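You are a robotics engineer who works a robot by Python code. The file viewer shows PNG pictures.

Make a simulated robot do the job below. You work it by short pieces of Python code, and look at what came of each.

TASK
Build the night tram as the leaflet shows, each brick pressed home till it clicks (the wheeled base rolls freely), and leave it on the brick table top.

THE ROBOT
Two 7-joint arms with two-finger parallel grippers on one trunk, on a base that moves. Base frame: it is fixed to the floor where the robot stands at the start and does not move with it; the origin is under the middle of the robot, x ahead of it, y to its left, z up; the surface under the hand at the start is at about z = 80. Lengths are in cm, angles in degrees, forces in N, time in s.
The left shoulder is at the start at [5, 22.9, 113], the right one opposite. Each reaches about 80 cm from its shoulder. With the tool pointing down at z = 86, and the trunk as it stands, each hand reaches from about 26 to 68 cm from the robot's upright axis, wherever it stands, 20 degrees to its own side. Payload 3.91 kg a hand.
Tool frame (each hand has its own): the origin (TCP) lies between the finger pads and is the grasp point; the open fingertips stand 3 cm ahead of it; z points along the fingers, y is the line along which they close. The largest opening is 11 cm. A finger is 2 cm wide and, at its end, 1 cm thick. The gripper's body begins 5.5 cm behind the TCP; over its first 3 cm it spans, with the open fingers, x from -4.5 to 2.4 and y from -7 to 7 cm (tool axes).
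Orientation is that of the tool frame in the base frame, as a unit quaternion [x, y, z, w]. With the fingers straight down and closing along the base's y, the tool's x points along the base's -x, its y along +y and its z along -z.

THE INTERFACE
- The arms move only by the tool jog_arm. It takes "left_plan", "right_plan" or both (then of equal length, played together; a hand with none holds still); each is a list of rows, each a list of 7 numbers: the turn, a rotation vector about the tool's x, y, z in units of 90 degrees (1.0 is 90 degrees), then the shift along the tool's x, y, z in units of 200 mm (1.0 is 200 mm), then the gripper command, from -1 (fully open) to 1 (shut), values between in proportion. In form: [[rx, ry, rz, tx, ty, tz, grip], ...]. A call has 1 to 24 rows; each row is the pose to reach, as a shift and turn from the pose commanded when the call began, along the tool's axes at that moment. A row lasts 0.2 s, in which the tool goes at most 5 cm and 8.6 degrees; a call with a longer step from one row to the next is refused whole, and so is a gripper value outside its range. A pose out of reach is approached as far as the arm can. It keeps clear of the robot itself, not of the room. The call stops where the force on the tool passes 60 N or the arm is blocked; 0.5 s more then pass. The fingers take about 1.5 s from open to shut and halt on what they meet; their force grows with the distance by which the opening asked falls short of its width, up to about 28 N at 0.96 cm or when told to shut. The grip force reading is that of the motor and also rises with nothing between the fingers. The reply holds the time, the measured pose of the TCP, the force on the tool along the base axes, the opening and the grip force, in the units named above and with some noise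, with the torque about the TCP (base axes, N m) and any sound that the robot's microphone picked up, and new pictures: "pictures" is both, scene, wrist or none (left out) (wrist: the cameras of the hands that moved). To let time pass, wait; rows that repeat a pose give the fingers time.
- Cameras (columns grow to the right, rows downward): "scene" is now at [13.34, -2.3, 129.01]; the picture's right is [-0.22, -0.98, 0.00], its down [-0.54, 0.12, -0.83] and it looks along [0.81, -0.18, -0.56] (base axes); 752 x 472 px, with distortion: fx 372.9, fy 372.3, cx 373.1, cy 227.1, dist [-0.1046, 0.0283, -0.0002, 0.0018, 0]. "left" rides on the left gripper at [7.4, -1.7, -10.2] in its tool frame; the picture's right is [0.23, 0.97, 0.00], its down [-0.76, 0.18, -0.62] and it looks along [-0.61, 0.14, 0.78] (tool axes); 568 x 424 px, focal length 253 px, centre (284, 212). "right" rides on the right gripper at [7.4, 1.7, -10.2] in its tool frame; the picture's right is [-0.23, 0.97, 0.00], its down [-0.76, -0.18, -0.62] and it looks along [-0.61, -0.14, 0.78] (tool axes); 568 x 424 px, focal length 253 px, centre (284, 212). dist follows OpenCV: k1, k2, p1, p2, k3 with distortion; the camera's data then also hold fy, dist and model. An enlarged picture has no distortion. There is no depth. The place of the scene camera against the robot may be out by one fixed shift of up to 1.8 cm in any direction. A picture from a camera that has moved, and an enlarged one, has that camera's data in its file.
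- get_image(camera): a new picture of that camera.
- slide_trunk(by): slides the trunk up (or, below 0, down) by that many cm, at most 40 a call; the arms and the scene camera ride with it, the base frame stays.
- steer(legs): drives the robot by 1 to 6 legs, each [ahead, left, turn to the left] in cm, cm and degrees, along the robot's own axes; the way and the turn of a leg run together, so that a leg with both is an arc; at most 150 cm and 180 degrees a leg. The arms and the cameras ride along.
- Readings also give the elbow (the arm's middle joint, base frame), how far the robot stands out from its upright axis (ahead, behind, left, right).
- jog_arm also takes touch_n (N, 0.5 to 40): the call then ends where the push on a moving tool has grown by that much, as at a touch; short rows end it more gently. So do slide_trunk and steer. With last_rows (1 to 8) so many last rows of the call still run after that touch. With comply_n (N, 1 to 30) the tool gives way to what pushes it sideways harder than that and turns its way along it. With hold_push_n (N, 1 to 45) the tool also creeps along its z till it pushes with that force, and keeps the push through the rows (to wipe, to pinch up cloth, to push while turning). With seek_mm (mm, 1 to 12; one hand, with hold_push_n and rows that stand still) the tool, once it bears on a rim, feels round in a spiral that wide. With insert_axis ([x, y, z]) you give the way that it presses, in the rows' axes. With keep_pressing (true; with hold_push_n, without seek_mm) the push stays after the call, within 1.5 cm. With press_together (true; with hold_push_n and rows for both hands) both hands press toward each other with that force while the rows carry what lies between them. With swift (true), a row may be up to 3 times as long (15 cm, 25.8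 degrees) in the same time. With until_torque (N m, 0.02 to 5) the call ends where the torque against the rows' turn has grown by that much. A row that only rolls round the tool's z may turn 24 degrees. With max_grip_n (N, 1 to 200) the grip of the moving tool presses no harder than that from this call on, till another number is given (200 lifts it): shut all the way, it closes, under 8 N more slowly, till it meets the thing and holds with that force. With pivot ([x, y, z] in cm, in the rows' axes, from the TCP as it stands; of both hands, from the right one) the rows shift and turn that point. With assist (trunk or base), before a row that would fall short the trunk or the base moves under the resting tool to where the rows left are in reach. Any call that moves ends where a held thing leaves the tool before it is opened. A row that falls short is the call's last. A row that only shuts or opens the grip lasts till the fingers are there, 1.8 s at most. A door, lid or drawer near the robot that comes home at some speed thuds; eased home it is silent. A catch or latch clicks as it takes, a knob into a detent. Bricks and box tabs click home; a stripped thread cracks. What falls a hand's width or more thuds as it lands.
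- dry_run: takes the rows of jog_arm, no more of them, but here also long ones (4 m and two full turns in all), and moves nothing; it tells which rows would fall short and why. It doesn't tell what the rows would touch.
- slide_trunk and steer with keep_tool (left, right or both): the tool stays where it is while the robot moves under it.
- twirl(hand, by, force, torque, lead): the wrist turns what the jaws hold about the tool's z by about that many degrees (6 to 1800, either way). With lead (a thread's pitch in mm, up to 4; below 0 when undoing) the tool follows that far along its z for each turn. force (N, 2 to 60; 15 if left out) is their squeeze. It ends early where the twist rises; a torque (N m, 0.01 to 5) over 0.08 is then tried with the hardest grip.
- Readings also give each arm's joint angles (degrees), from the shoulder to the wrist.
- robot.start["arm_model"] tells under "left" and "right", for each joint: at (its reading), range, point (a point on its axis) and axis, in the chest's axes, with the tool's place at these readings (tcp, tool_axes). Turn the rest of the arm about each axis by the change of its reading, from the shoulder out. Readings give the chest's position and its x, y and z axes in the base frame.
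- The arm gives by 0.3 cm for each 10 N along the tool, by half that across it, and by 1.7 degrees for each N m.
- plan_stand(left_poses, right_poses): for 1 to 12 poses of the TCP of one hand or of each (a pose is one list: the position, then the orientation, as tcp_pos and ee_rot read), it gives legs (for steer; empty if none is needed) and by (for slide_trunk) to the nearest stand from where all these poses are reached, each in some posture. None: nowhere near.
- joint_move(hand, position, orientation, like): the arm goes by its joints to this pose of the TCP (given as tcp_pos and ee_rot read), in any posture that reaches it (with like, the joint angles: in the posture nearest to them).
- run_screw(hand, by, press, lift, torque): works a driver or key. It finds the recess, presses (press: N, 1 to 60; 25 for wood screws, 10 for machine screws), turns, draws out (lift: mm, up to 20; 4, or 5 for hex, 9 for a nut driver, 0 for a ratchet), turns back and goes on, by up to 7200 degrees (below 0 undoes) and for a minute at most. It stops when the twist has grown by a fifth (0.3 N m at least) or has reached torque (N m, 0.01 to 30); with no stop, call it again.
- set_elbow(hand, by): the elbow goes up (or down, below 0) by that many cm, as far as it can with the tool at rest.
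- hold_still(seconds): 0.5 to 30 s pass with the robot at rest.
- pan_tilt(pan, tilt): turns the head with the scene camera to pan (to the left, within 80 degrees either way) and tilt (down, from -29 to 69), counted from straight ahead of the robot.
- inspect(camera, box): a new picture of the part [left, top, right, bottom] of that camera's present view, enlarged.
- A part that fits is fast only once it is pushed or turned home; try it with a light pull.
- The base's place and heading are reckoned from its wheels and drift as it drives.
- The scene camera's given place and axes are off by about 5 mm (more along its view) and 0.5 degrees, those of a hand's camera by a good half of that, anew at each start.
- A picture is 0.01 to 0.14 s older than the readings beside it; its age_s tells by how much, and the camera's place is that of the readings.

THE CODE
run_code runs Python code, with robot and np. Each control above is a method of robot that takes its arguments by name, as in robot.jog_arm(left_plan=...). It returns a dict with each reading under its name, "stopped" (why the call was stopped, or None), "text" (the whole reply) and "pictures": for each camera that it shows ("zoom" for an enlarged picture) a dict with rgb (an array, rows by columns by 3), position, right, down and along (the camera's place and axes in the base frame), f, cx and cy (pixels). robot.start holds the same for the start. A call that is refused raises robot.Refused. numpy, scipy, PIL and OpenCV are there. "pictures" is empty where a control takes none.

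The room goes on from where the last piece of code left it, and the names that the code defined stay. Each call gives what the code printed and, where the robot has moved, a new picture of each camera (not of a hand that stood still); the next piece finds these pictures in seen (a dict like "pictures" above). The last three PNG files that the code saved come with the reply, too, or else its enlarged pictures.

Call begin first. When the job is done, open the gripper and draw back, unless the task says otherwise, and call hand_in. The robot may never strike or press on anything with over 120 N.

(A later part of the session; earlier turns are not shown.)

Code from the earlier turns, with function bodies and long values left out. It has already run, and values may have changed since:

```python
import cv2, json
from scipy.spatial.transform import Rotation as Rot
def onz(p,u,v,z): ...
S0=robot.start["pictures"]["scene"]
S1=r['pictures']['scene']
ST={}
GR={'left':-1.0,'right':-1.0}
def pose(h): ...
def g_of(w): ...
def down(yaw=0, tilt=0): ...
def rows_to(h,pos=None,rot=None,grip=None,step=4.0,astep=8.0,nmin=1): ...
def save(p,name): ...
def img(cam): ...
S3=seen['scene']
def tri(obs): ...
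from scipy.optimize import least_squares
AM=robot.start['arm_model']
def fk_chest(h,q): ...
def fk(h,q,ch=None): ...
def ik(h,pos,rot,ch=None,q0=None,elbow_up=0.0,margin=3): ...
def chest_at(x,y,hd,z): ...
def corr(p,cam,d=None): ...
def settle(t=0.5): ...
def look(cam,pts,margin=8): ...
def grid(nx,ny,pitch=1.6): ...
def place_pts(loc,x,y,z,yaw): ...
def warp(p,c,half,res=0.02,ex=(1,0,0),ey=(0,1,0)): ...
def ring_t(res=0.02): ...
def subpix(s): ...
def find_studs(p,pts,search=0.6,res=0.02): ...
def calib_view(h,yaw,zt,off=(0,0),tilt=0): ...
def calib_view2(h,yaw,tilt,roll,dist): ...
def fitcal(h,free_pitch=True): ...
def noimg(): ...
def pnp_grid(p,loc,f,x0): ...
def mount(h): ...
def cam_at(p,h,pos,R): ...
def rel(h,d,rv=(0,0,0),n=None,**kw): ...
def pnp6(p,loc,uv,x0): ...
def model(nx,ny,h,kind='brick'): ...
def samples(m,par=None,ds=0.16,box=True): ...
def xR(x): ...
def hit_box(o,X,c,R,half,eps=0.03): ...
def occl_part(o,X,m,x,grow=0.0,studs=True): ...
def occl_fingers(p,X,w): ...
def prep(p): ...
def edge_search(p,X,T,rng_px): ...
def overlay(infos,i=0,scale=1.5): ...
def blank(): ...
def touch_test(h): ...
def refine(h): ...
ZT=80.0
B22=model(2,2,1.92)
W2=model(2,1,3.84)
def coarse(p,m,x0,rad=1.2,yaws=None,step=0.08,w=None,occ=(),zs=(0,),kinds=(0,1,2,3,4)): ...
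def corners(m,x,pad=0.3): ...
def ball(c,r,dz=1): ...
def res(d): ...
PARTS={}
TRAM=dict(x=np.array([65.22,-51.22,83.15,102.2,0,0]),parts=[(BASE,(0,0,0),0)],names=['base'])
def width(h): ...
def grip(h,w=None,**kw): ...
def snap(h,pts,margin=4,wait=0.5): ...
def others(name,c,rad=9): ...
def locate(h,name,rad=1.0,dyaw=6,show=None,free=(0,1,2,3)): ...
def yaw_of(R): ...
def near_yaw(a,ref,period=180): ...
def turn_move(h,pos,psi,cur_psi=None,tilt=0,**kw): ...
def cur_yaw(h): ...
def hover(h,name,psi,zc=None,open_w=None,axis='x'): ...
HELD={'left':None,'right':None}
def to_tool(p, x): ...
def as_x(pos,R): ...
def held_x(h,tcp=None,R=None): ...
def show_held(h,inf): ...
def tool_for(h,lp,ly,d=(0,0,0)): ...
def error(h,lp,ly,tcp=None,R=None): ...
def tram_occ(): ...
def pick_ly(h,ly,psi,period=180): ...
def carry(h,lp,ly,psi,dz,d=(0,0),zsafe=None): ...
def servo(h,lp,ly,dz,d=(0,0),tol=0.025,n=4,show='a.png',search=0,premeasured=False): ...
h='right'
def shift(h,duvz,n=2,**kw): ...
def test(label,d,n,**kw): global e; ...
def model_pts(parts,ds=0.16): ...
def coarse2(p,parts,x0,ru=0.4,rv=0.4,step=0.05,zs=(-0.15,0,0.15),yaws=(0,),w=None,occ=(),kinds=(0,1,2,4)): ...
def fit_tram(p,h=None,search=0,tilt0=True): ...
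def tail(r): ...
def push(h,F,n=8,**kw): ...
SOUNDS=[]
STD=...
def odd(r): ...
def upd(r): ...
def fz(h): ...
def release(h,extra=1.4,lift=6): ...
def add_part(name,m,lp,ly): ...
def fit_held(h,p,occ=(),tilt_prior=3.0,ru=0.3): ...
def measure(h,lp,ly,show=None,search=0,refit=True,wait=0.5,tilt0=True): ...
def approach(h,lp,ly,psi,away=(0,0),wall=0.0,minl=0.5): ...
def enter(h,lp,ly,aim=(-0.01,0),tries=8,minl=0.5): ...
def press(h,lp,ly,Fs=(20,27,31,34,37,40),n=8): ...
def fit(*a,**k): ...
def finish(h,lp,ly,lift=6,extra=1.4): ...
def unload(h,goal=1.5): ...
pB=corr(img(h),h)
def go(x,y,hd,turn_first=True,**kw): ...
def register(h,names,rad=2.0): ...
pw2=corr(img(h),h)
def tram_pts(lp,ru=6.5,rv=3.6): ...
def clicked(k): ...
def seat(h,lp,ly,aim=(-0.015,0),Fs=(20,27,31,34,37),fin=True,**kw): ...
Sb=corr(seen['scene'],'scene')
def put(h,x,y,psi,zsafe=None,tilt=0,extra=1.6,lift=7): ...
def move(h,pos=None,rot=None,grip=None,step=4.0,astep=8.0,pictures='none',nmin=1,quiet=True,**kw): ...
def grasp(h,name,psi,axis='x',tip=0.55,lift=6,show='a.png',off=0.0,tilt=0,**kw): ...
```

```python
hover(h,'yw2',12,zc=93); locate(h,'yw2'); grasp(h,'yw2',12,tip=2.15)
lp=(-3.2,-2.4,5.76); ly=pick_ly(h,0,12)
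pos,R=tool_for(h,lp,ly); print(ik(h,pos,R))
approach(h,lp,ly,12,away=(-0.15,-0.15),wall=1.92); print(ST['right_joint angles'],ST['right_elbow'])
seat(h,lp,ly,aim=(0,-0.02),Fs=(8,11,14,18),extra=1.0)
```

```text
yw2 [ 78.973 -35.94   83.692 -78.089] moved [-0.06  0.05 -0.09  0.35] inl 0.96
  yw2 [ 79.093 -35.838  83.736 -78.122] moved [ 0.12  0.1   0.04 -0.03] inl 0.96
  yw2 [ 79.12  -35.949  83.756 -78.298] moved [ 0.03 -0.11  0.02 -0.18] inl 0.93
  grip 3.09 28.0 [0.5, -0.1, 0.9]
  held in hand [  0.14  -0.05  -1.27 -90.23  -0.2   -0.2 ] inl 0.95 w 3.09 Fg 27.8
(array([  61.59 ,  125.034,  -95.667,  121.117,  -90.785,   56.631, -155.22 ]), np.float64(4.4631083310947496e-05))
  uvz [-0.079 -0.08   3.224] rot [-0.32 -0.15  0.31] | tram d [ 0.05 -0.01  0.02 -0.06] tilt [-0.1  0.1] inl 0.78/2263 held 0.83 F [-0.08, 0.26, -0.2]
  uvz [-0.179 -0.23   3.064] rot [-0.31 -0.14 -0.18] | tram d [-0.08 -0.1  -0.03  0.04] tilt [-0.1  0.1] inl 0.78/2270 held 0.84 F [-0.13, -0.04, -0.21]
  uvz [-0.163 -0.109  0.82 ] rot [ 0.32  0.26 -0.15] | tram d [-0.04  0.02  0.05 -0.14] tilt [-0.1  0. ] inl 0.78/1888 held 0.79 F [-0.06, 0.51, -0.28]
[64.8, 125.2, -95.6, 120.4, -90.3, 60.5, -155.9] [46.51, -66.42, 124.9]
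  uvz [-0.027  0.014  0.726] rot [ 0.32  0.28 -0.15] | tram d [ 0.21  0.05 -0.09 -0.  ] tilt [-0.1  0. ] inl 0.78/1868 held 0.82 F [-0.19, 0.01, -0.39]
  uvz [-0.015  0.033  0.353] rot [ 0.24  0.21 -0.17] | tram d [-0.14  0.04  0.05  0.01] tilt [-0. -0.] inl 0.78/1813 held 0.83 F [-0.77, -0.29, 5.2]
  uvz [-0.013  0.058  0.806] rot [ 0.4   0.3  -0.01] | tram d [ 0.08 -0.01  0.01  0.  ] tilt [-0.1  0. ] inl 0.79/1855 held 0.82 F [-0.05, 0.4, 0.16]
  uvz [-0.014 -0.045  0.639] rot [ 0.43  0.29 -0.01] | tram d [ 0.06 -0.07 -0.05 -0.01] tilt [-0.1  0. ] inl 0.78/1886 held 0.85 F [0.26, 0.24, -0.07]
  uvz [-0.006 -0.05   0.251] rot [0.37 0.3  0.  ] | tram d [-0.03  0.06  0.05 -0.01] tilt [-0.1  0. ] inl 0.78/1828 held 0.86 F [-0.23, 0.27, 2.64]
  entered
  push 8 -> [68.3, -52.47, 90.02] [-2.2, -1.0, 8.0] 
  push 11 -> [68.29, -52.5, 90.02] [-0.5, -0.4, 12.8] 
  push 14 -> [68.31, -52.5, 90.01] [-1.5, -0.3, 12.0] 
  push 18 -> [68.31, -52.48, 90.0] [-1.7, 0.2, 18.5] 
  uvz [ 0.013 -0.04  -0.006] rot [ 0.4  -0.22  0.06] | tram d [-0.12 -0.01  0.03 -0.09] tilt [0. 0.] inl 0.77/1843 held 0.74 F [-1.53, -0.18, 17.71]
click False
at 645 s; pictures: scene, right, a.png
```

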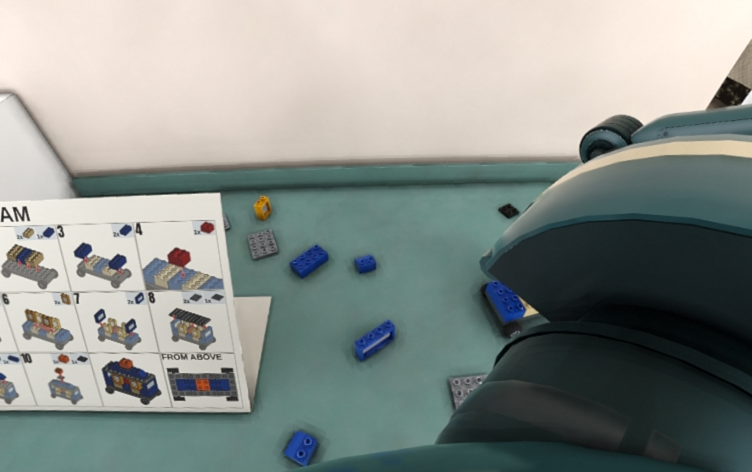

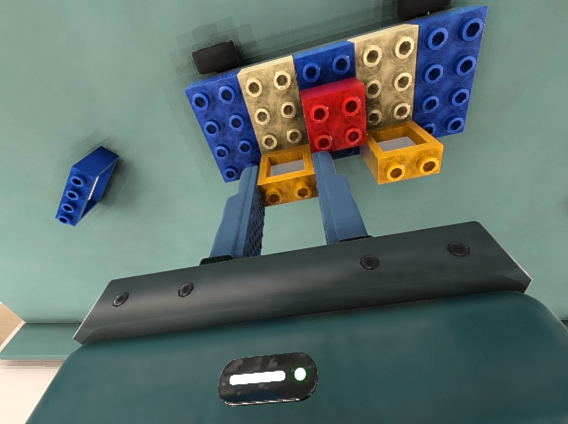

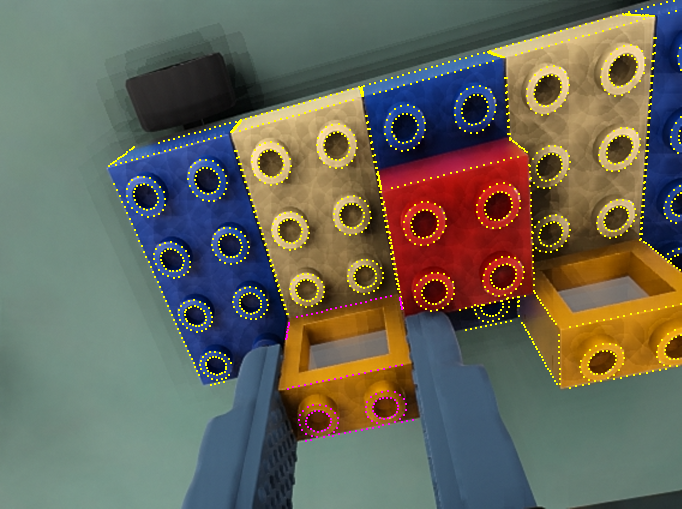

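```python
k=len(SOUNDS)
unload(h); grip(h,width(h)+0.8); rel(h,(-0.2,0,-0.45),n=2); settle(); grip(h,None)
HELD[h]['t']=HELD[h]['t']+[0.2,0,0.45]
e,rv,inl=measure(h,lp,ly); show_held(h,dict(inl=0))
c=clicked(k) or press(h,lp,ly,Fs=(8,12,16,20)); e,rv,inl=measure(h,lp,ly,show='a.png'); print(clicked(k))
```

```text
unloaded to -0.09
  uvz [ 0.023 -0.033  0.027] rot [ 0.32 -0.28  0.13] | tram d [ 0.12 -0.06 -0.03  0.03] tilt [-0.1 -0. ] inl 0.78/1918 held 0.72 F [-0.36, 0.2, 0.12]
  held in hand [ -0.28  -0.02  -1.56 -89.92   0.26   0.12] inl 0.00 w 3.07 Fg 28.7
  **  heard: click
  push 8 -> [68.62, -52.4, 90.42] [-0.4, -0.1, 7.5] heard: click
  uvz [ 0.019 -0.034 -0.02 ] rot [ 0.27 -0.29  0.07] | tram d [-0.1   0.07  0.02  0.  ] tilt [-0.1  0. ] inl 0.77/1861 held 0.70 F [-1.11, -0.47, 7.6]
True
at 653 s; pictures: scene, right, a.png
```

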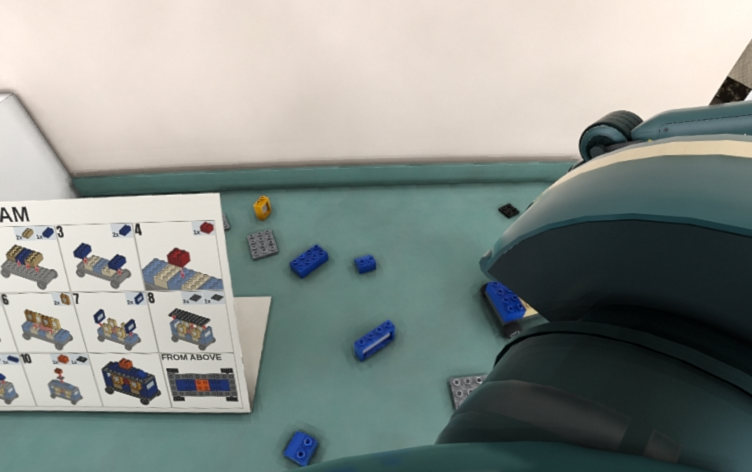

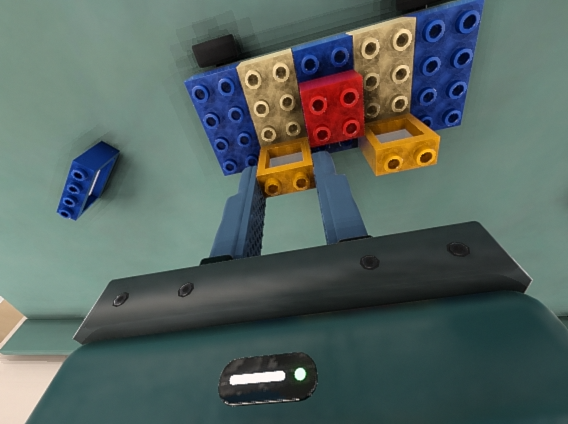

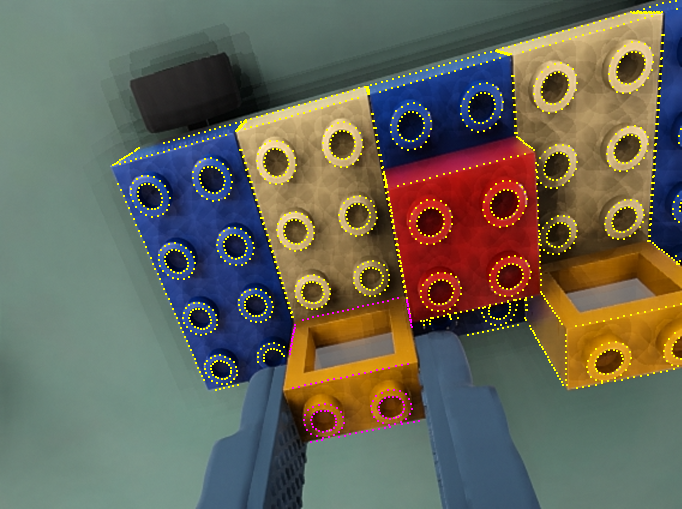

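```python
finish(h,lp,ly,extra=1.0,lift=7)
move(h,[72,-30,98],down(20)); 
print(hover(h,'blueD',42,zc=92)); print(ST['right_joint angles']); locate(h,'blueD'); grasp(h,'blueD',42,tip=0.6)
put(h,80,-42,0,zsafe=92)
```

```text
unloaded to 2.79
  tram [ 65.35 -50.06  83.19 102.26   0.09   0.15] inl 0.75 | yw2 off [0.    0.003 0.04 ] rot [-0.6  0.3 -0.1] inl 0.88
42.957532827569935
[65.5, 51.8, -68.9, 93.7, -104.9, 92.3, -142.2]
  blueD [ 76.281 -11.988  81.758 132.932] moved [-0.    0.26 -0.16 -0.03] inl 0.92
  blueD [ 76.425 -11.954  81.862 132.88 ] moved [ 0.14  0.03  0.1  -0.05] inl 0.97
  blueD [ 76.444 -11.893  81.763 132.888] moved [ 0.02  0.06 -0.1   0.01] inl 0.97
  grip 6.28 27.7 [0.2, 0.0, 0.0]
  held in hand [ 0.04 -0.03 -1.61 89.72 -0.6   0.09] inl 0.92 w 6.28 Fg 28.2
  touch [ 80.09 -42.09  83.43]
  put: top at 81.82 (should be 81.92) F 0.21
  blueD [ 80.096 -41.928  81.85   89.669] moved [-0.01  0.18 -0.07  0.18] inl 0.98
at 682 s; pictures: scene, right, a.png
```

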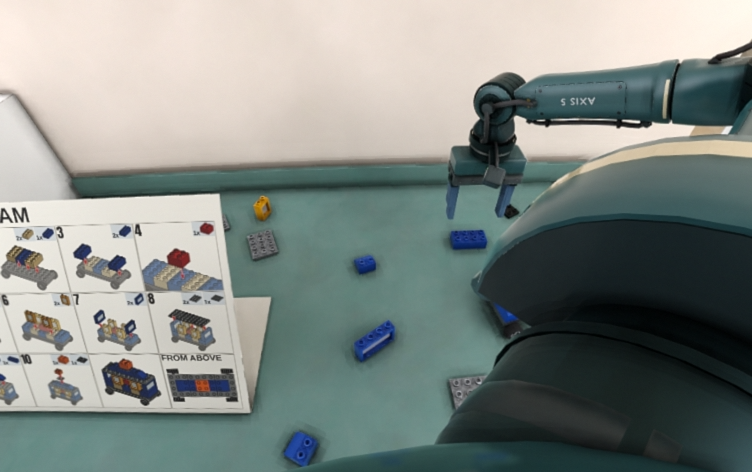

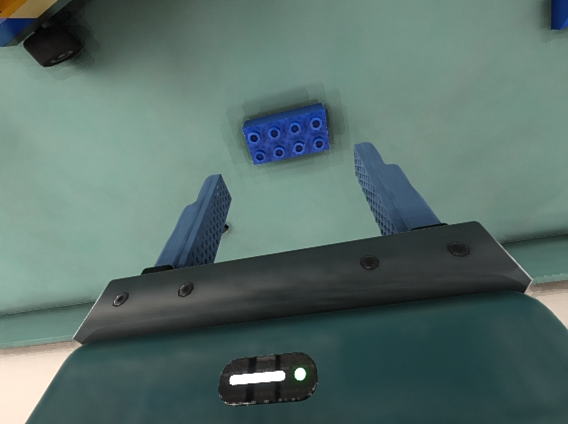

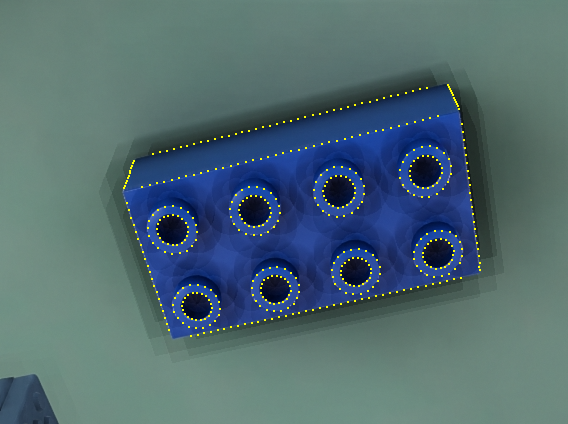

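```python
print('table behind',onz(pB,426,168,80),onz(pB,560,122,80),onz(pB,426,168,74))
def relpos(a,l,z):
    x0,y0,h0=ST['robot x, y, heading']; return np.array([x0,y0,z])+Rot.from_euler('z',h0,degrees=True).apply([a,l,0])
move('right',[76,-40,102]); move('right',relpos(34,-26,104),down(-10))
r=upd(robot.slide_trunk(by=10)); print(ST['chest position'],ST['trunk travel left (down, up)'])
hd=ST['robot x, y, heading'][2]
move('left',relpos(34,28,121),down(hd+30)); print(ST['left_joint angles'],ST['left_elbow'],ST['right_tcp_pos'],ST['right_elbow'])
go(22,-2,-50)
r=upd(robot.pan_tilt(pan=50,tilt=42)); print(ST['left_tcp_pos'],ST['left_elbow'],ST['left_joint angles'])
```

```text
table behind [-32.078  17.508  80.   ] [-55.417 -19.789  80.   ] [-49.148  46.685  74.   ]
  **  stops so far: 1
  **  stopped: the arm was blocked (the scanner: something stands in the trunk's way); the commanded pose is now the measured one
[20.86, -23.09, 123.47] [-45.6, 4.7]
  **  stops so far: 1
[124.2, 67.2, -95.5, 120.2, -64.7, 105.7, -94.0] [-0.72, 25.95, 131.26] [63.7, -19.99, 109.4] [68.3, -48.25, 119.14]
  **  stops so far: 1
  at [20.88, -23.32, -52.5] None
  **  stops so far: 1
  at [22.23, -1.63, -53.0] None
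  **  stops so far: 1
[65.05, -11.93, 121.07] [72.17, 15.52, 131.04] [124.2, 67.3, -95.5, 120.3, -64.8, 105.6, -94.1]
at 697 s; pictures: scene, right, left
```

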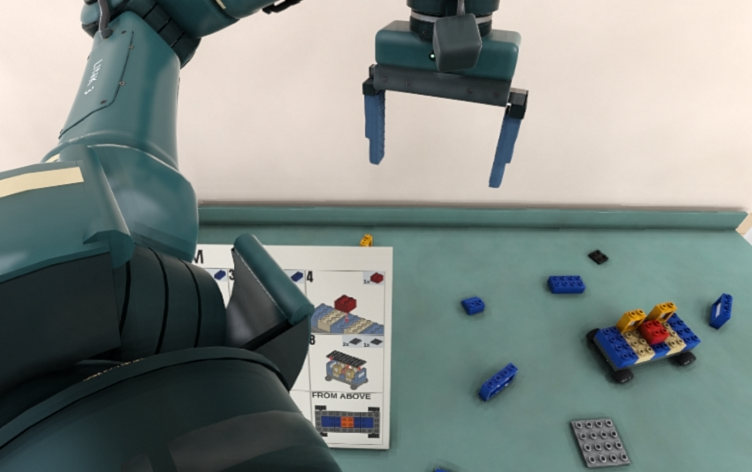

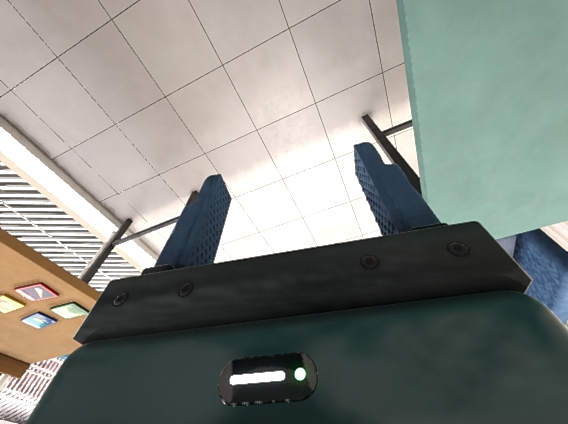

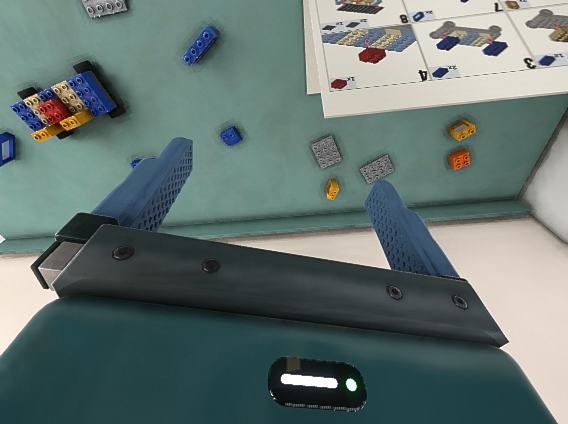

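```python
STD=STD+('stops so far',)
h='left'; La=corr(seen['left'],'left')
print('partition top',tri([(corr(S0,'scene'),93,128),(corr(S1,'scene'),207,76),(corr(S3,'scene'),284,65)]))
for n,(u,v) in dict(slB=(231,135),pl2=(326,152),pl3=(378,168),yw3=(333,193),bw1=(198,47)).items():
    m,x=PARTS[n]; print(n,onz(La,u,v,ZT+m['h'])-x[:3])
print(onz(La,461,160,81.92),onz(La,465,135,83.84))
move(h,[72,5,119],down(5)); settle(); Lb=corr(img(h),h); print(ST['left_elbow'],ST['left_joint angles'])
```

```text
partition top (array([103.606,  44.087, 105.243]), [array([-1.7, -2.3]), array([1.3, 1.1]), array([-0.4,  0.8])])
slB [-0.781 -2.338  0.   ]
pl2 [ 0.764 -3.026  0.   ]
pl3 [ 1.125 -2.994  0.   ]
yw3 [ 0.872 -3.37   0.   ]
bw1 [-0.087 -1.819  0.156]
[88.403 22.779 81.92 ] [81.685 20.857 83.84 ]
  **  left hand out of reach, approached as far as the arm can: row 4 (row 4: joint 6 at its end (1 is at the shoulder); short by 3.5 cm and 5.0 degrees)
Traceback (most recent call last):
  File "code65", line 8, in <module>
    move(h,[72,5,119],down(5)); settle(); Lb=corr(img(h),h); print(ST['left_elbow'],ST['left_joint angles'])
    ~~~~^^^^^^^^^^^^^^^^^^^^^^
  File "code59", line 10, in move
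    if 'out of reach' in r['text'] and np.linalg.norm(pose(h)[0]-pos)>0.6: raise RuntimeError('fell short')
                                                                           ^^^^^^^^^^^^^^^^^^^^^^^^^^^^^^^^
RuntimeError: fell short
at 699 s; pictures: scene, left
```

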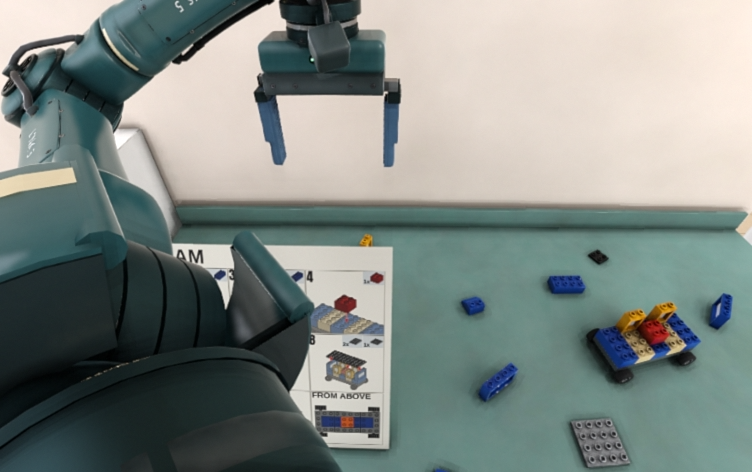

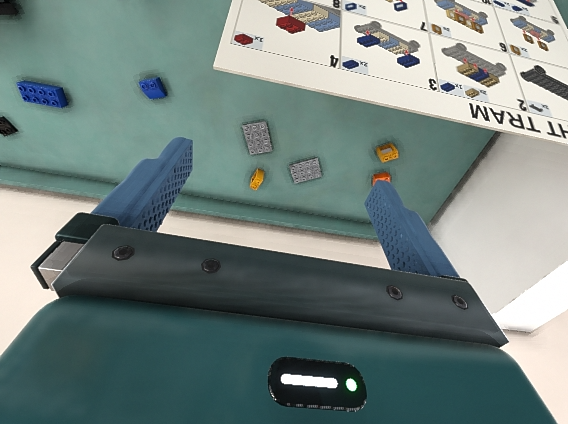

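```python
settle(); Lb=corr(img(h),h); print(pose(h)[0],ST['left_elbow'],ST['left_joint angles'])
def apply_rigid(dth,c,t):
    R=Rot.from_euler('z',dth,degrees=True); c=np.r_[c,0]; t=np.r_[t,0]
    for n in PARTS: x=PARTS[n][1]; x[:3]=R.apply(x[:3]-c)+c+t; x[3]+=dth
    x=TRAM['x']; x[:3]=R.apply(x[:3]-c)+c+t; x[3]+=dth
apply_rigid(-2.5,[76,-14],[0,-2.6])
register(h,['pl2','pl3','slB','blueD'],rad=1.5)
locate(h,'yw3',rad=1.5)
PARTS['orange']=[B22,np.r_[onz(La,461,160,81.92),0.]]; PARTS['yw4']=[W2,np.r_[onz(Lb,390,155,83.84),100.]]
xx,inf=locate(h,'yw4',rad=1.6,dyaw=90,show='a.png')
print('leaflet corner',tri([(La,324,117),(Lb,213,69)]))
print([onz(Lb,u,v,105.5) for u,v in[(213,69),(400,110),(560,143)]],[onz(La,u,v,105.5) for u,v in[(324,117),(560,95)]])
```

```text
[ 69.27  -1.65 119.67] [69.27, 25.04, 125.01] [125.5, 88.9, -92.6, 125.3, -69.0, 115.8, -91.8]
  pl2 [82.427 -5.625 80.374 17.214] moved [ 0.4  -0.05 -0.23 -0.53] inl 0.95
  pl3 [ 88.523   5.483  80.477 114.304] moved [ 0.49 -0.03 -0.12 -0.6 ] inl 0.97
  slB [ 75.479 -25.055  81.224  15.259] moved [ 0.32 -0.23 -0.7  -0.58] inl 0.73
  blueD [ 78.946 -45.291  81.285  86.56 ] moved [ 0.07 -0.61 -0.57 -0.61] inl 0.92
  drift -0.5807587313648965 at parts [ 0.318 -0.231]
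  yw3 [ 91.46   -5.085  83.196 154.829] moved [ 0.31  0.25 -0.64 -0.24] inl 0.98
  yw4 [ 81.536  21.266  83.346 117.941] moved [ 0.45  0.42 -0.49 17.94] inl 0.95
leaflet corner (array([ 66.133,  -8.239, 106.073]), [array([-0.2,  0.7]), array([ 0.4, -0.8])])
[array([ 66.305,  -8.403, 105.5  ]), array([ 67.483,   9.015, 105.5  ]), array([ 68.479,  26.573, 105.5  ])] [array([ 66.261,  -8.155, 105.5  ]), array([ 67.983,  14.533, 105.5  ])]
at 702 s; pictures: scene, a.png
```

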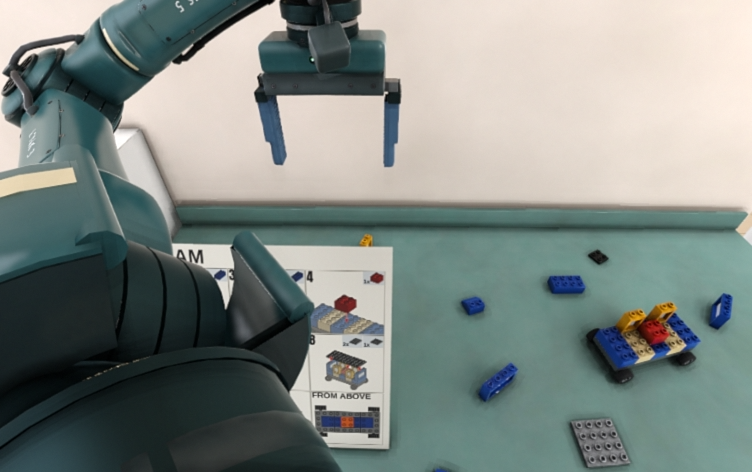

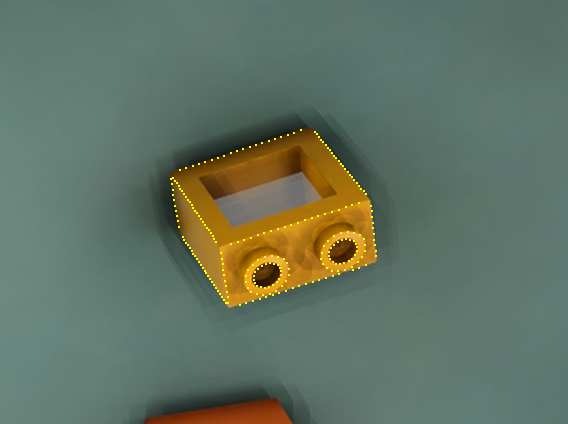

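```python
LEAF=dict(a=np.array([66.2,-8.3,106.0]),b=np.array([68.9,33.5,106.0]))
def body_spheres(h,q=None):
    q=ST[h+'_joint angles'] if q is None else q
    p,R,pts=fk(h,q); S=[]
    for t in np.linspace(0,1,8): S.append((pts[1]+(pts[3]-pts[1])*t,7.0,'upper'))
    for t in np.linspace(0.1,1,10): S.append((pts[3]+(pts[5]-pts[3])*t,6.0 if t<0.35 else 5.0,'fore'))
    S.append((pts[5],6.2,'wrist')); S.append((p+R.apply([0,0,-13]),5.0,'neck'))
    for y in(-5,0,5): S.append((p+R.apply([-1,y,-8]),4.2,'hand'))
    S.append((p+R.apply([8.7,2 if h=='right' else -2,-12]),3.8,'cam'))
    w=ST[h+'_grip_width']/2+0.7
    for y in(-w,w):
        for z_ in(-3,-0.5,2): S.append((p+R.apply([0,y,z_]),1.3,'finger'))
    return S
def clearance(h,q=None):
    a,b=LEAF['a'],LEAF['b']; e1=(b-a)/np.linalg.norm(b-a); nrm=np.array([e1[1],-e1[0],0]); dn=-nrm*16.3+[0,0,-26]; Ld=np.linalg.norm(dn); e2=dn/Ld
    best={}
    for c,r_,nm in body_spheres(h,q):
        d=c-a; cl=a+e1*np.clip(d@e1,0,np.linalg.norm(b-a))+e2*np.clip(d@e2,0,Ld)
        for k,v in(('leaf',np.linalg.norm(c-cl)-r_),('part',np.hypot(max(0,41-c[1]),max(0,c[2]-106))-r_),('wall',99.8+(c[1]+25)*0.066-c[0]-r_)):
            if k not in best or v<best[k][0]: best[k]=(round(float(v),1),nm)
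    return best
def careful(h,pos,rot,stepc=4.0,minc=1.5):
    p0,R0=pose(h); pos=np.array(pos,float); rv=(rot*R0.inv()).as_rotvec(); n=int(max(1,np.ceil(np.linalg.norm(pos-p0)/stepc),np.ceil(np.degrees(np.linalg.norm(rv))/20)))
    for i in range(1,n+1):
        pi=p0+(pos-p0)*i/n; Ri=Rot.from_rotvec(rv*i/n)*R0
        q,er=ik(h,pi,Ri); c=clearance(h,q)
        if min(v[0] for v in c.values())<minc: raise RuntimeError('would be too close %s at %s'%(c,pi))
        move(h,pi,Ri,step=2.5)
    print('  at',pose(h)[0],'elbow',ST[h+'_elbow'],clearance(h),ST[h+'_joint angles'])
print(clearance(h))
careful(h,[78,0,114],down(10)); grip(h,5.6)
careful(h,[83,10,106],down(28))
for tgt in([81.5,21.3,92],[81.5,21.3,85]):
    q,er=ik(h,np.array(tgt),down(28)); print(tgt,q,er,clearance(h,q),fk(h,q)[2][3])
```

```text
{'leaf': (10.7, 'finger'), 'part': (17.9, 'upper'), 'wall': (25.9, 'wrist')}
  at [ 78.08   0.1  114.01] elbow [68.1, 26.94, 123.5] {'leaf': (10.2, 'finger'), 'part': (15.5, 'upper'), 'wall': (17.1, 'hand')} [116.6, 93.8, -97.2, 113.4, -83.8, 108.2, -96.1]
  at [ 83.16  10.13 105.98] elbow [63.04, 31.65, 120.22] {'leaf': (8.4, 'upper'), 'part': (9.9, 'upper'), 'wall': (11.4, 'hand')} [111.6, 108.3, -102.8, 106.2, -94.1, 99.2, -100.9]
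[81.5, 21.3, 92] [ 108.657  123.279 -119.876   99.77  -102.619   78.063 -118.652] 2.5982515633233146e-05 {'leaf': (3.2, 'fore'), 'part': (5.8, 'upper'), 'wall': (13.7, 'hand')} [ 55.988  35.761 117.641]
[81.5, 21.3, 85] [ 114.108  120.32  -135.714   92.871 -104.275   66.643 -118.779] 4.2905876651788295e-05 {'leaf': (-0.7, 'fore'), 'part': (5.1, 'upper'), 'wall': (13.7, 'hand')} [ 57.566  34.666 116.355]
at 710 s; pictures: scene, left
```

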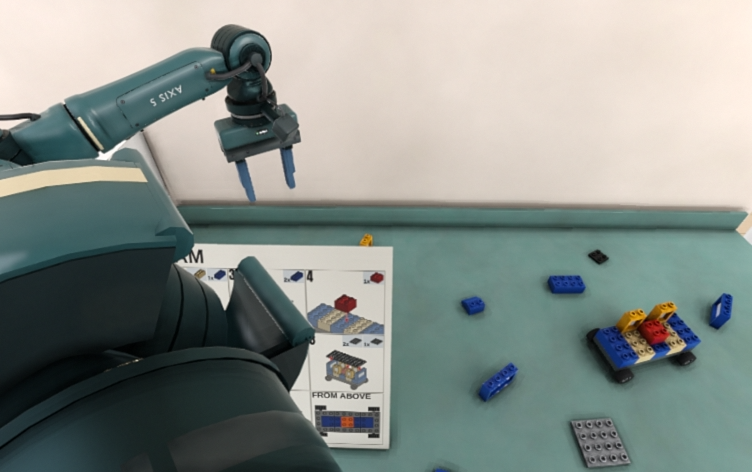

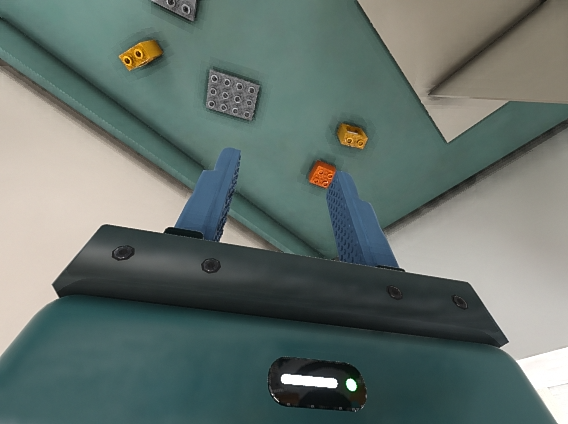

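```python
def ik_ez(h,pos,rot,ez,q0=None,margin=2):
    q0=np.array(ST[h+'_joint angles'] if q0 is None else q0,float); rg=np.array(AM[h]['range']); lo=rg[:,0]+margin; hi=rg[:,1]-margin
    def f(q):
        p,R,pts=fk(h,q); return np.r_[p-pos,(R.inv()*rot).as_rotvec(degrees=True)*0.5,(pts[3][2]-ez)*0.1]
    s=least_squares(f,np.clip(q0,lo+.1,hi-.1),bounds=(lo,hi)); return s.x,np.linalg.norm(s.fun[:6])
locate(h,'yw4',rad=0.8); locate(h,'orange',rad=1.5,dyaw=46,show='a.png')
for tgt,ps in(([81.5,21.3,85],28),([88,22.5,83.7],10),([88.5,5.5,83.1],24)):
  for ez in(118,122,125,128,131,135):
    q,er=ik_ez(h,np.array(tgt),down(ps),ez); print(tgt,ez,q.round(),round(er,2),clearance(h,q),fk(h,q)[2][3].round())
```

```text
yw4 [ 81.526  21.126  83.567 117.811] moved [-0.01 -0.14  0.22 -0.13] inl 0.95
  orange [88.901 23.004 81.655 18.093] moved [ 0.5   0.22 -0.27 18.09] inl 0.98
[81.5, 21.3, 85] 118 [ 109.  118. -135.   93. -101.   63. -118.] 0.0 {'leaf': (0.2, 'fore'), 'part': (6.6, 'upper'), 'wall': (13.7, 'hand')} [ 58.  35. 118.]
[81.5, 21.3, 85] 122 [  92.  111. -128.   93.  -93.   53. -116.] 0.0 {'leaf': (2.1, 'fore'), 'part': (9.3, 'fore'), 'wall': (13.7, 'hand')} [ 61.  34. 122.]
[81.5, 21.3, 85] 125 [  72.  107. -117.   93.  -85.   45. -117.] 0.0 {'leaf': (3.5, 'fore'), 'part': (10.6, 'hand'), 'wall': (13.7, 'hand')} [ 63.  32. 125.]
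[81.5, 21.3, 85] 128 [  39.  104.  -94.   93.  -75.   36. -119.] 0.0 {'leaf': (4.8, 'fore'), 'part': (10.6, 'hand'), 'wall': (13.7, 'hand')} [ 65.  29. 128.]
[81.5, 21.3, 85] 131 [ -10.  108.  -61.   93.  -51.   24. -132.] 0.0 {'leaf': (6.2, 'fore'), 'part': (10.6, 'hand'), 'wall': (13.7, 'hand')} [ 69.  24. 131.]
[81.5, 21.3, 85] 135 [ -40.  116.  -46.   93.   -1.   17. -170.] 0.03 {'leaf': (6.9, 'cam'), 'part': (10.6, 'hand'), 'wall': (13.7, 'hand')} [ 71.  18. 132.]
[88, 22.5, 83.7] 118 [ 109.  102. -145.   73.  -82.   54. -147.] 0.04 {'leaf': (3.5, 'fore'), 'part': (9.2, 'hand'), 'wall': (8.6, 'hand')} [ 65.  30. 120.]
[88, 22.5, 83.7] 122 [  92.   99. -136.   73.  -75.   49. -148.] 0.0 {'leaf': (5.0, 'fore'), 'part': (9.2, 'hand'), 'wall': (8.6, 'hand')} [ 66.  29. 122.]
[88, 22.5, 83.7] 125 [  13.   96.  -70.   73.  -58.   40. -154.] 0.0 {'leaf': (7.5, 'fore'), 'part': (9.2, 'hand'), 'wall': (8.6, 'hand')} [ 68.  26. 125.]
[88, 22.5, 83.7] 128 [ -43.  105.  -32.   73.  -28.   31. -170.] 0.01 {'leaf': (9.5, 'fore'), 'part': (9.2, 'hand'), 'wall': (8.6, 'hand')} [ 71.  22. 127.]
[88, 22.5, 83.7] 131 [ -43.  105.  -32.   73.  -28.   31. -170.] 0.04 {'leaf': (9.5, 'fore'), 'part': (9.2, 'hand'), 'wall': (8.6, 'hand')} [ 71.  22. 128.]
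[88, 22.5, 83.7] 135 [ -43.  105.  -32.   73.  -28.   31. -170.] 0.09 {'leaf': (9.5, 'fore'), 'part': (9.2, 'hand'), 'wall': (8.6, 'hand')} [ 71.  21. 128.]
[88.5, 5.5, 83.1] 118 [  28.   80.  -60.   77.  -92.   58. -108.] 0.0 {'leaf': (4.5, 'fore'), 'part': (14.6, 'upper'), 'wall': (5.9, 'hand')} [ 70.  23. 118.]
[88.5, 5.5, 83.1] 122 [  88.   79. -132.   77.  -79.   48. -109.] 0.0 {'leaf': (7.4, 'fore'), 'part': (19.0, 'upper'), 'wall': (5.9, 'hand')} [ 72.  21. 122.]
[88.5, 5.5, 83.1] 125 [  98.   77. -145.   77.  -74.   45. -110.] 0.01 {'leaf': (8.2, 'fore'), 'part': (20.4, 'upper'), 'wall': (5.9, 'hand')} [ 72.  20. 123.]
[88.5, 5.5, 83.1] 128 [  98.   77. -145.   77.  -74.   45. -110.] 0.01 {'leaf': (8.2, 'fore'), 'part': (20.4, 'upper'), 'wall': (5.9, 'hand')} [ 72.  20. 123.]
[88.5, 5.5, 83.1] 131 [  98.   77. -145.   77.  -74.   45. -110.] 0.02 {'leaf': (8.2, 'fore'), 'part': (20.4, 'upper'), 'wall': (5.9, 'hand')} [ 72.  20. 123.]
[88.5, 5.5, 83.1] 135 [  98.   77. -145.   77.  -74.   45. -110.] 0.03 {'leaf': (8.2, 'fore'), 'part': (20.4, 'upper'), 'wall': (5.9, 'hand')} [ 72.  20. 123.]
at 711 s; pictures: scene, a.png
```

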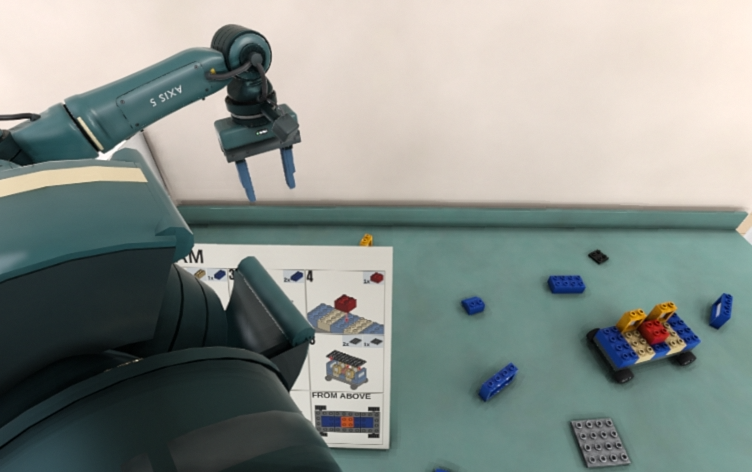

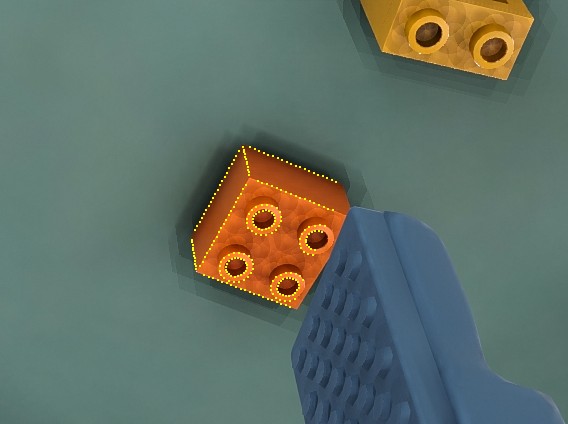

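```python
r=upd(robot.set_elbow(hand='left',by=14)); print(ST['left_elbow'],ST['left_joint angles'])
careful(h,[84,19,100],down(28,-15),minc=2.5)
careful(h,[83,21.5,92],down(28,-15),minc=2.5,stepc=3)
q,er=ik(h,np.array([82.2,21.5,84.8]),down(28,-15)); print(q,clearance(h,q))
locate(h,'yw4',rad=0.8,show='a.png')
```

```text
**  left hand out of reach, approached as far as the arm can: row 1
  **  the trunk leant on something, up to 90 N
  **  hardest press of base, trunk or arm so far: 77 N
  **  stopped (right hand): the arm was blocked; the commanded pose is now the measured one
[62.7, 32.06, 122.1] [97.5, 107.7, -94.4, 106.3, -91.4, 93.2, -100.7]
  **  hardest press of base, trunk or arm so far: 77 N
  **  hardest press of base, trunk or arm so far: 77 N
  **  hardest press of base, trunk or arm so far: 77 N
  at [ 83.96  19.06 100.22] elbow [61.29, 33.83, 121.93] {'leaf': (9.0, 'fore'), 'part': (10.7, 'upper'), 'wall': (8.2, 'wrist')} [94.8, 111.8, -101.0, 86.9, -79.2, 91.8, -124.1]
  **  hardest press of base, trunk or arm so far: 77 N
  **  hardest press of base, trunk or arm so far: 77 N
  **  hardest press of base, trunk or arm so far: 77 N
  at [82.9  21.45 91.85] elbow [61.21, 33.63, 121.12] {'leaf': (6.0, 'fore'), 'part': (9.6, 'hand'), 'wall': (9.4, 'wrist')} [98.4, 111.6, -118.9, 82.2, -78.1, 78.4, -131.6]
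[ 102.202  105.889 -138.037   76.609  -71.337   64.09  -135.545] {'leaf': (3.5, 'fore'), 'part': (9.1, 'fore'), 'wall': (10.3, 'wrist')}
  **  hardest press of base, trunk or arm so far: 77 N
  yw4 [ 81.362  20.899  83.555 117.944] moved [-0.16 -0.23 -0.01  0.13] inl 0.93
at 719 s; hardest press of base, trunk or arm so far: 77 N; pictures: scene, right, left, a.png
```

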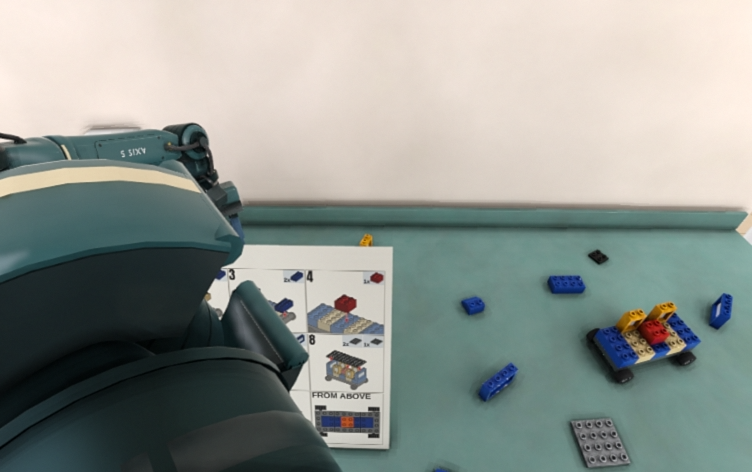

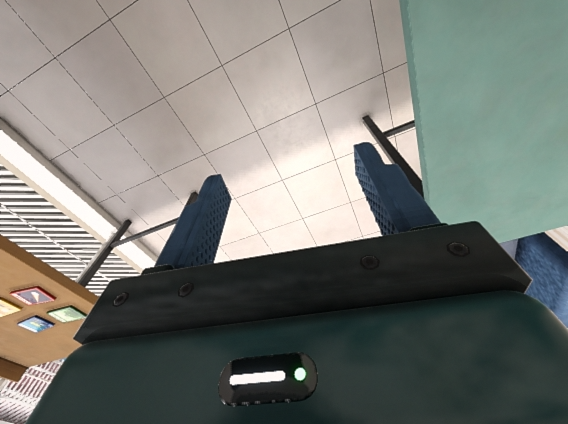

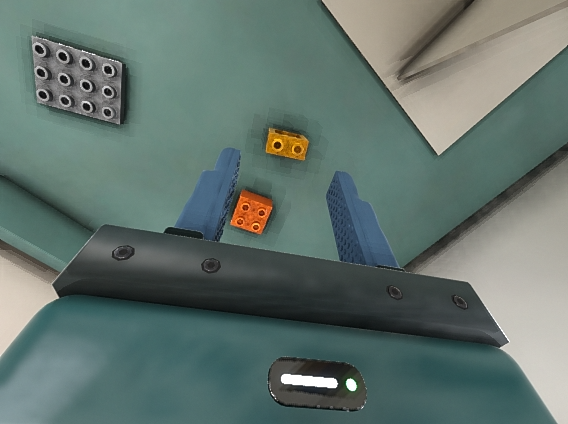

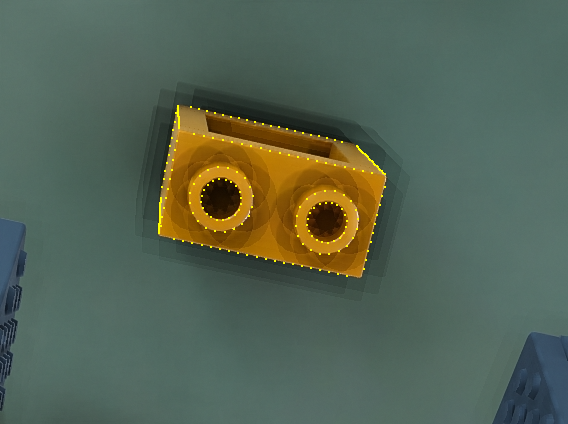

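```python
STD=STD+('hardest press',)
r=settle(); print(r['text'])
print(pose('right')[0],cur_yaw('right'))
```

```text
time: 719.5
left_tcp_pos: [82.9, 21.44, 91.86]
left_ee_rot: [-0.237, 0.963, -0.032, -0.127]
left_contact_force: [-0.5, 0.2, 0.4]
left_mean force: [-0.22, -0.04, 0.03]
left_wrist_torque: [-0.01, 0.02, -0.01]
left_grip_width: 5.62
left_finger_force: 0.1
left_joint angles: [98.4, 111.6, -118.8, 82.2, -78.1, 78.4, -131.5]
left_elbow: [61.21, 33.63, 121.12]
right_tcp_pos: [21.78, -44.71, 108.12]
right_ee_rot: [0.792, 0.611, -0.001, 0.002]
right_contact_force: [-0.1, 0.6, -0.1]
right_mean force: [0.01, 0.02, -0.03]
right_wrist_torque: [-0.01, 0.02, 0.03]
right_grip_width: 7.91
right_finger_force: 0.1
right_joint angles: [67.0, 66.1, -56.0, 130.0, -89.0, 105.6, -67.0]
right_elbow: [-7.05, -46.83, 119.02]
trunk travel left (down, up): [-45.2, 5.1]
robot x, y, heading: [22.24, -1.59, -53.0]
stands out: [39.9, 29.5, 72.9, 57.4]
chest position: [22.08, -1.84, 123.62]
chest axes: [[0.6037, -0.7972, 0.0], [0.7972, 0.6037, 0.0], [0.0, 0.0, 1.0]]
head pan, tilt: [50.1, 41.9]
hardest press of base, trunk or arm so far: 77 N
stops so far: 2
[ 21.78 -44.71 108.12] -104.70194285439192
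at 719 s; hardest press of base, trunk or arm so far: 77 N; pictures: scene
```

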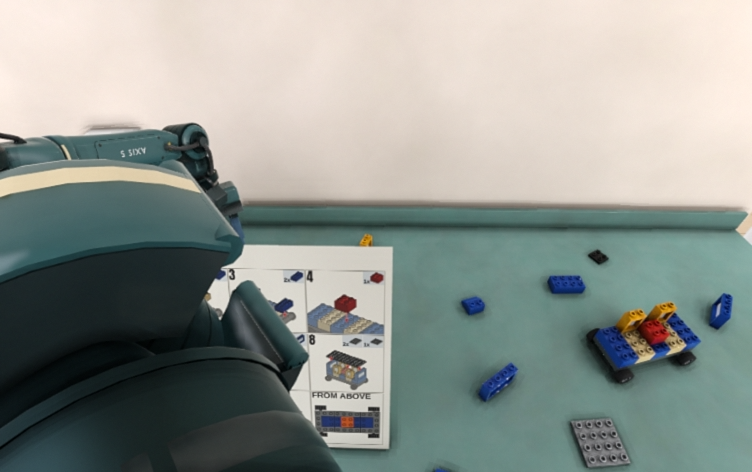

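```python
def dry(h,pos,rot):
    rows=rows_to(h,pos,rot,step=8,astep=16)[:24]; r=robot.dry_run(**{h+'_plan':rows}); return r['text']
print(dry('right',[30,-46,103],down(-185,10)))
move('right',[30,-46,103],down(-185,10)); print(dry('right',[35,-42,102],down(-268,42)))
```

```text
every row is in reach
every row is in reach
at 722 s; hardest press of base, trunk or arm so far: 77 N; pictures: scene, right
```

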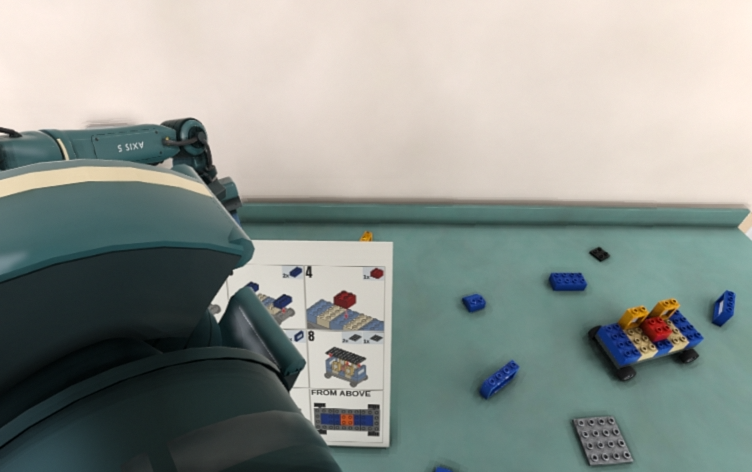

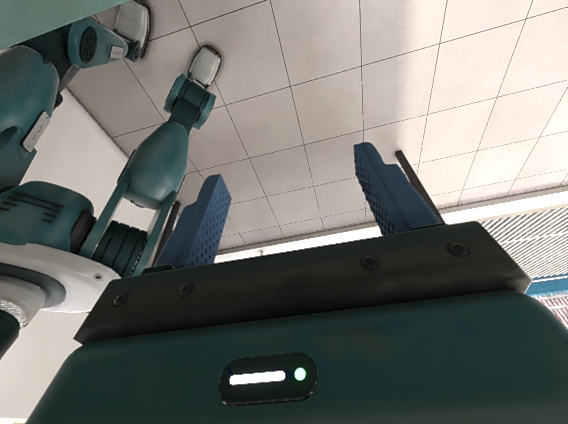

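```python
move('right',[35,-42,102],down(-268,42)); settle(); pH=corr(img('right'),'right'); print(pH['position'],ST['chest position'])
z=robot.inspect(camera='right',box=[180,0,420,180])['pictures']['zoom']; pHz=corr(z,'right'); save(cv2.resize(z['rgb'][::-1,::-1],None,fx=1.5,fy=1.5),'a.png')
```

```text
[ 34.076 -54.717 104.882] [22.06, -1.74, 122.43]
at 725 s; hardest press of base, trunk or arm so far: 77 N; pictures: scene, right, a.png
```

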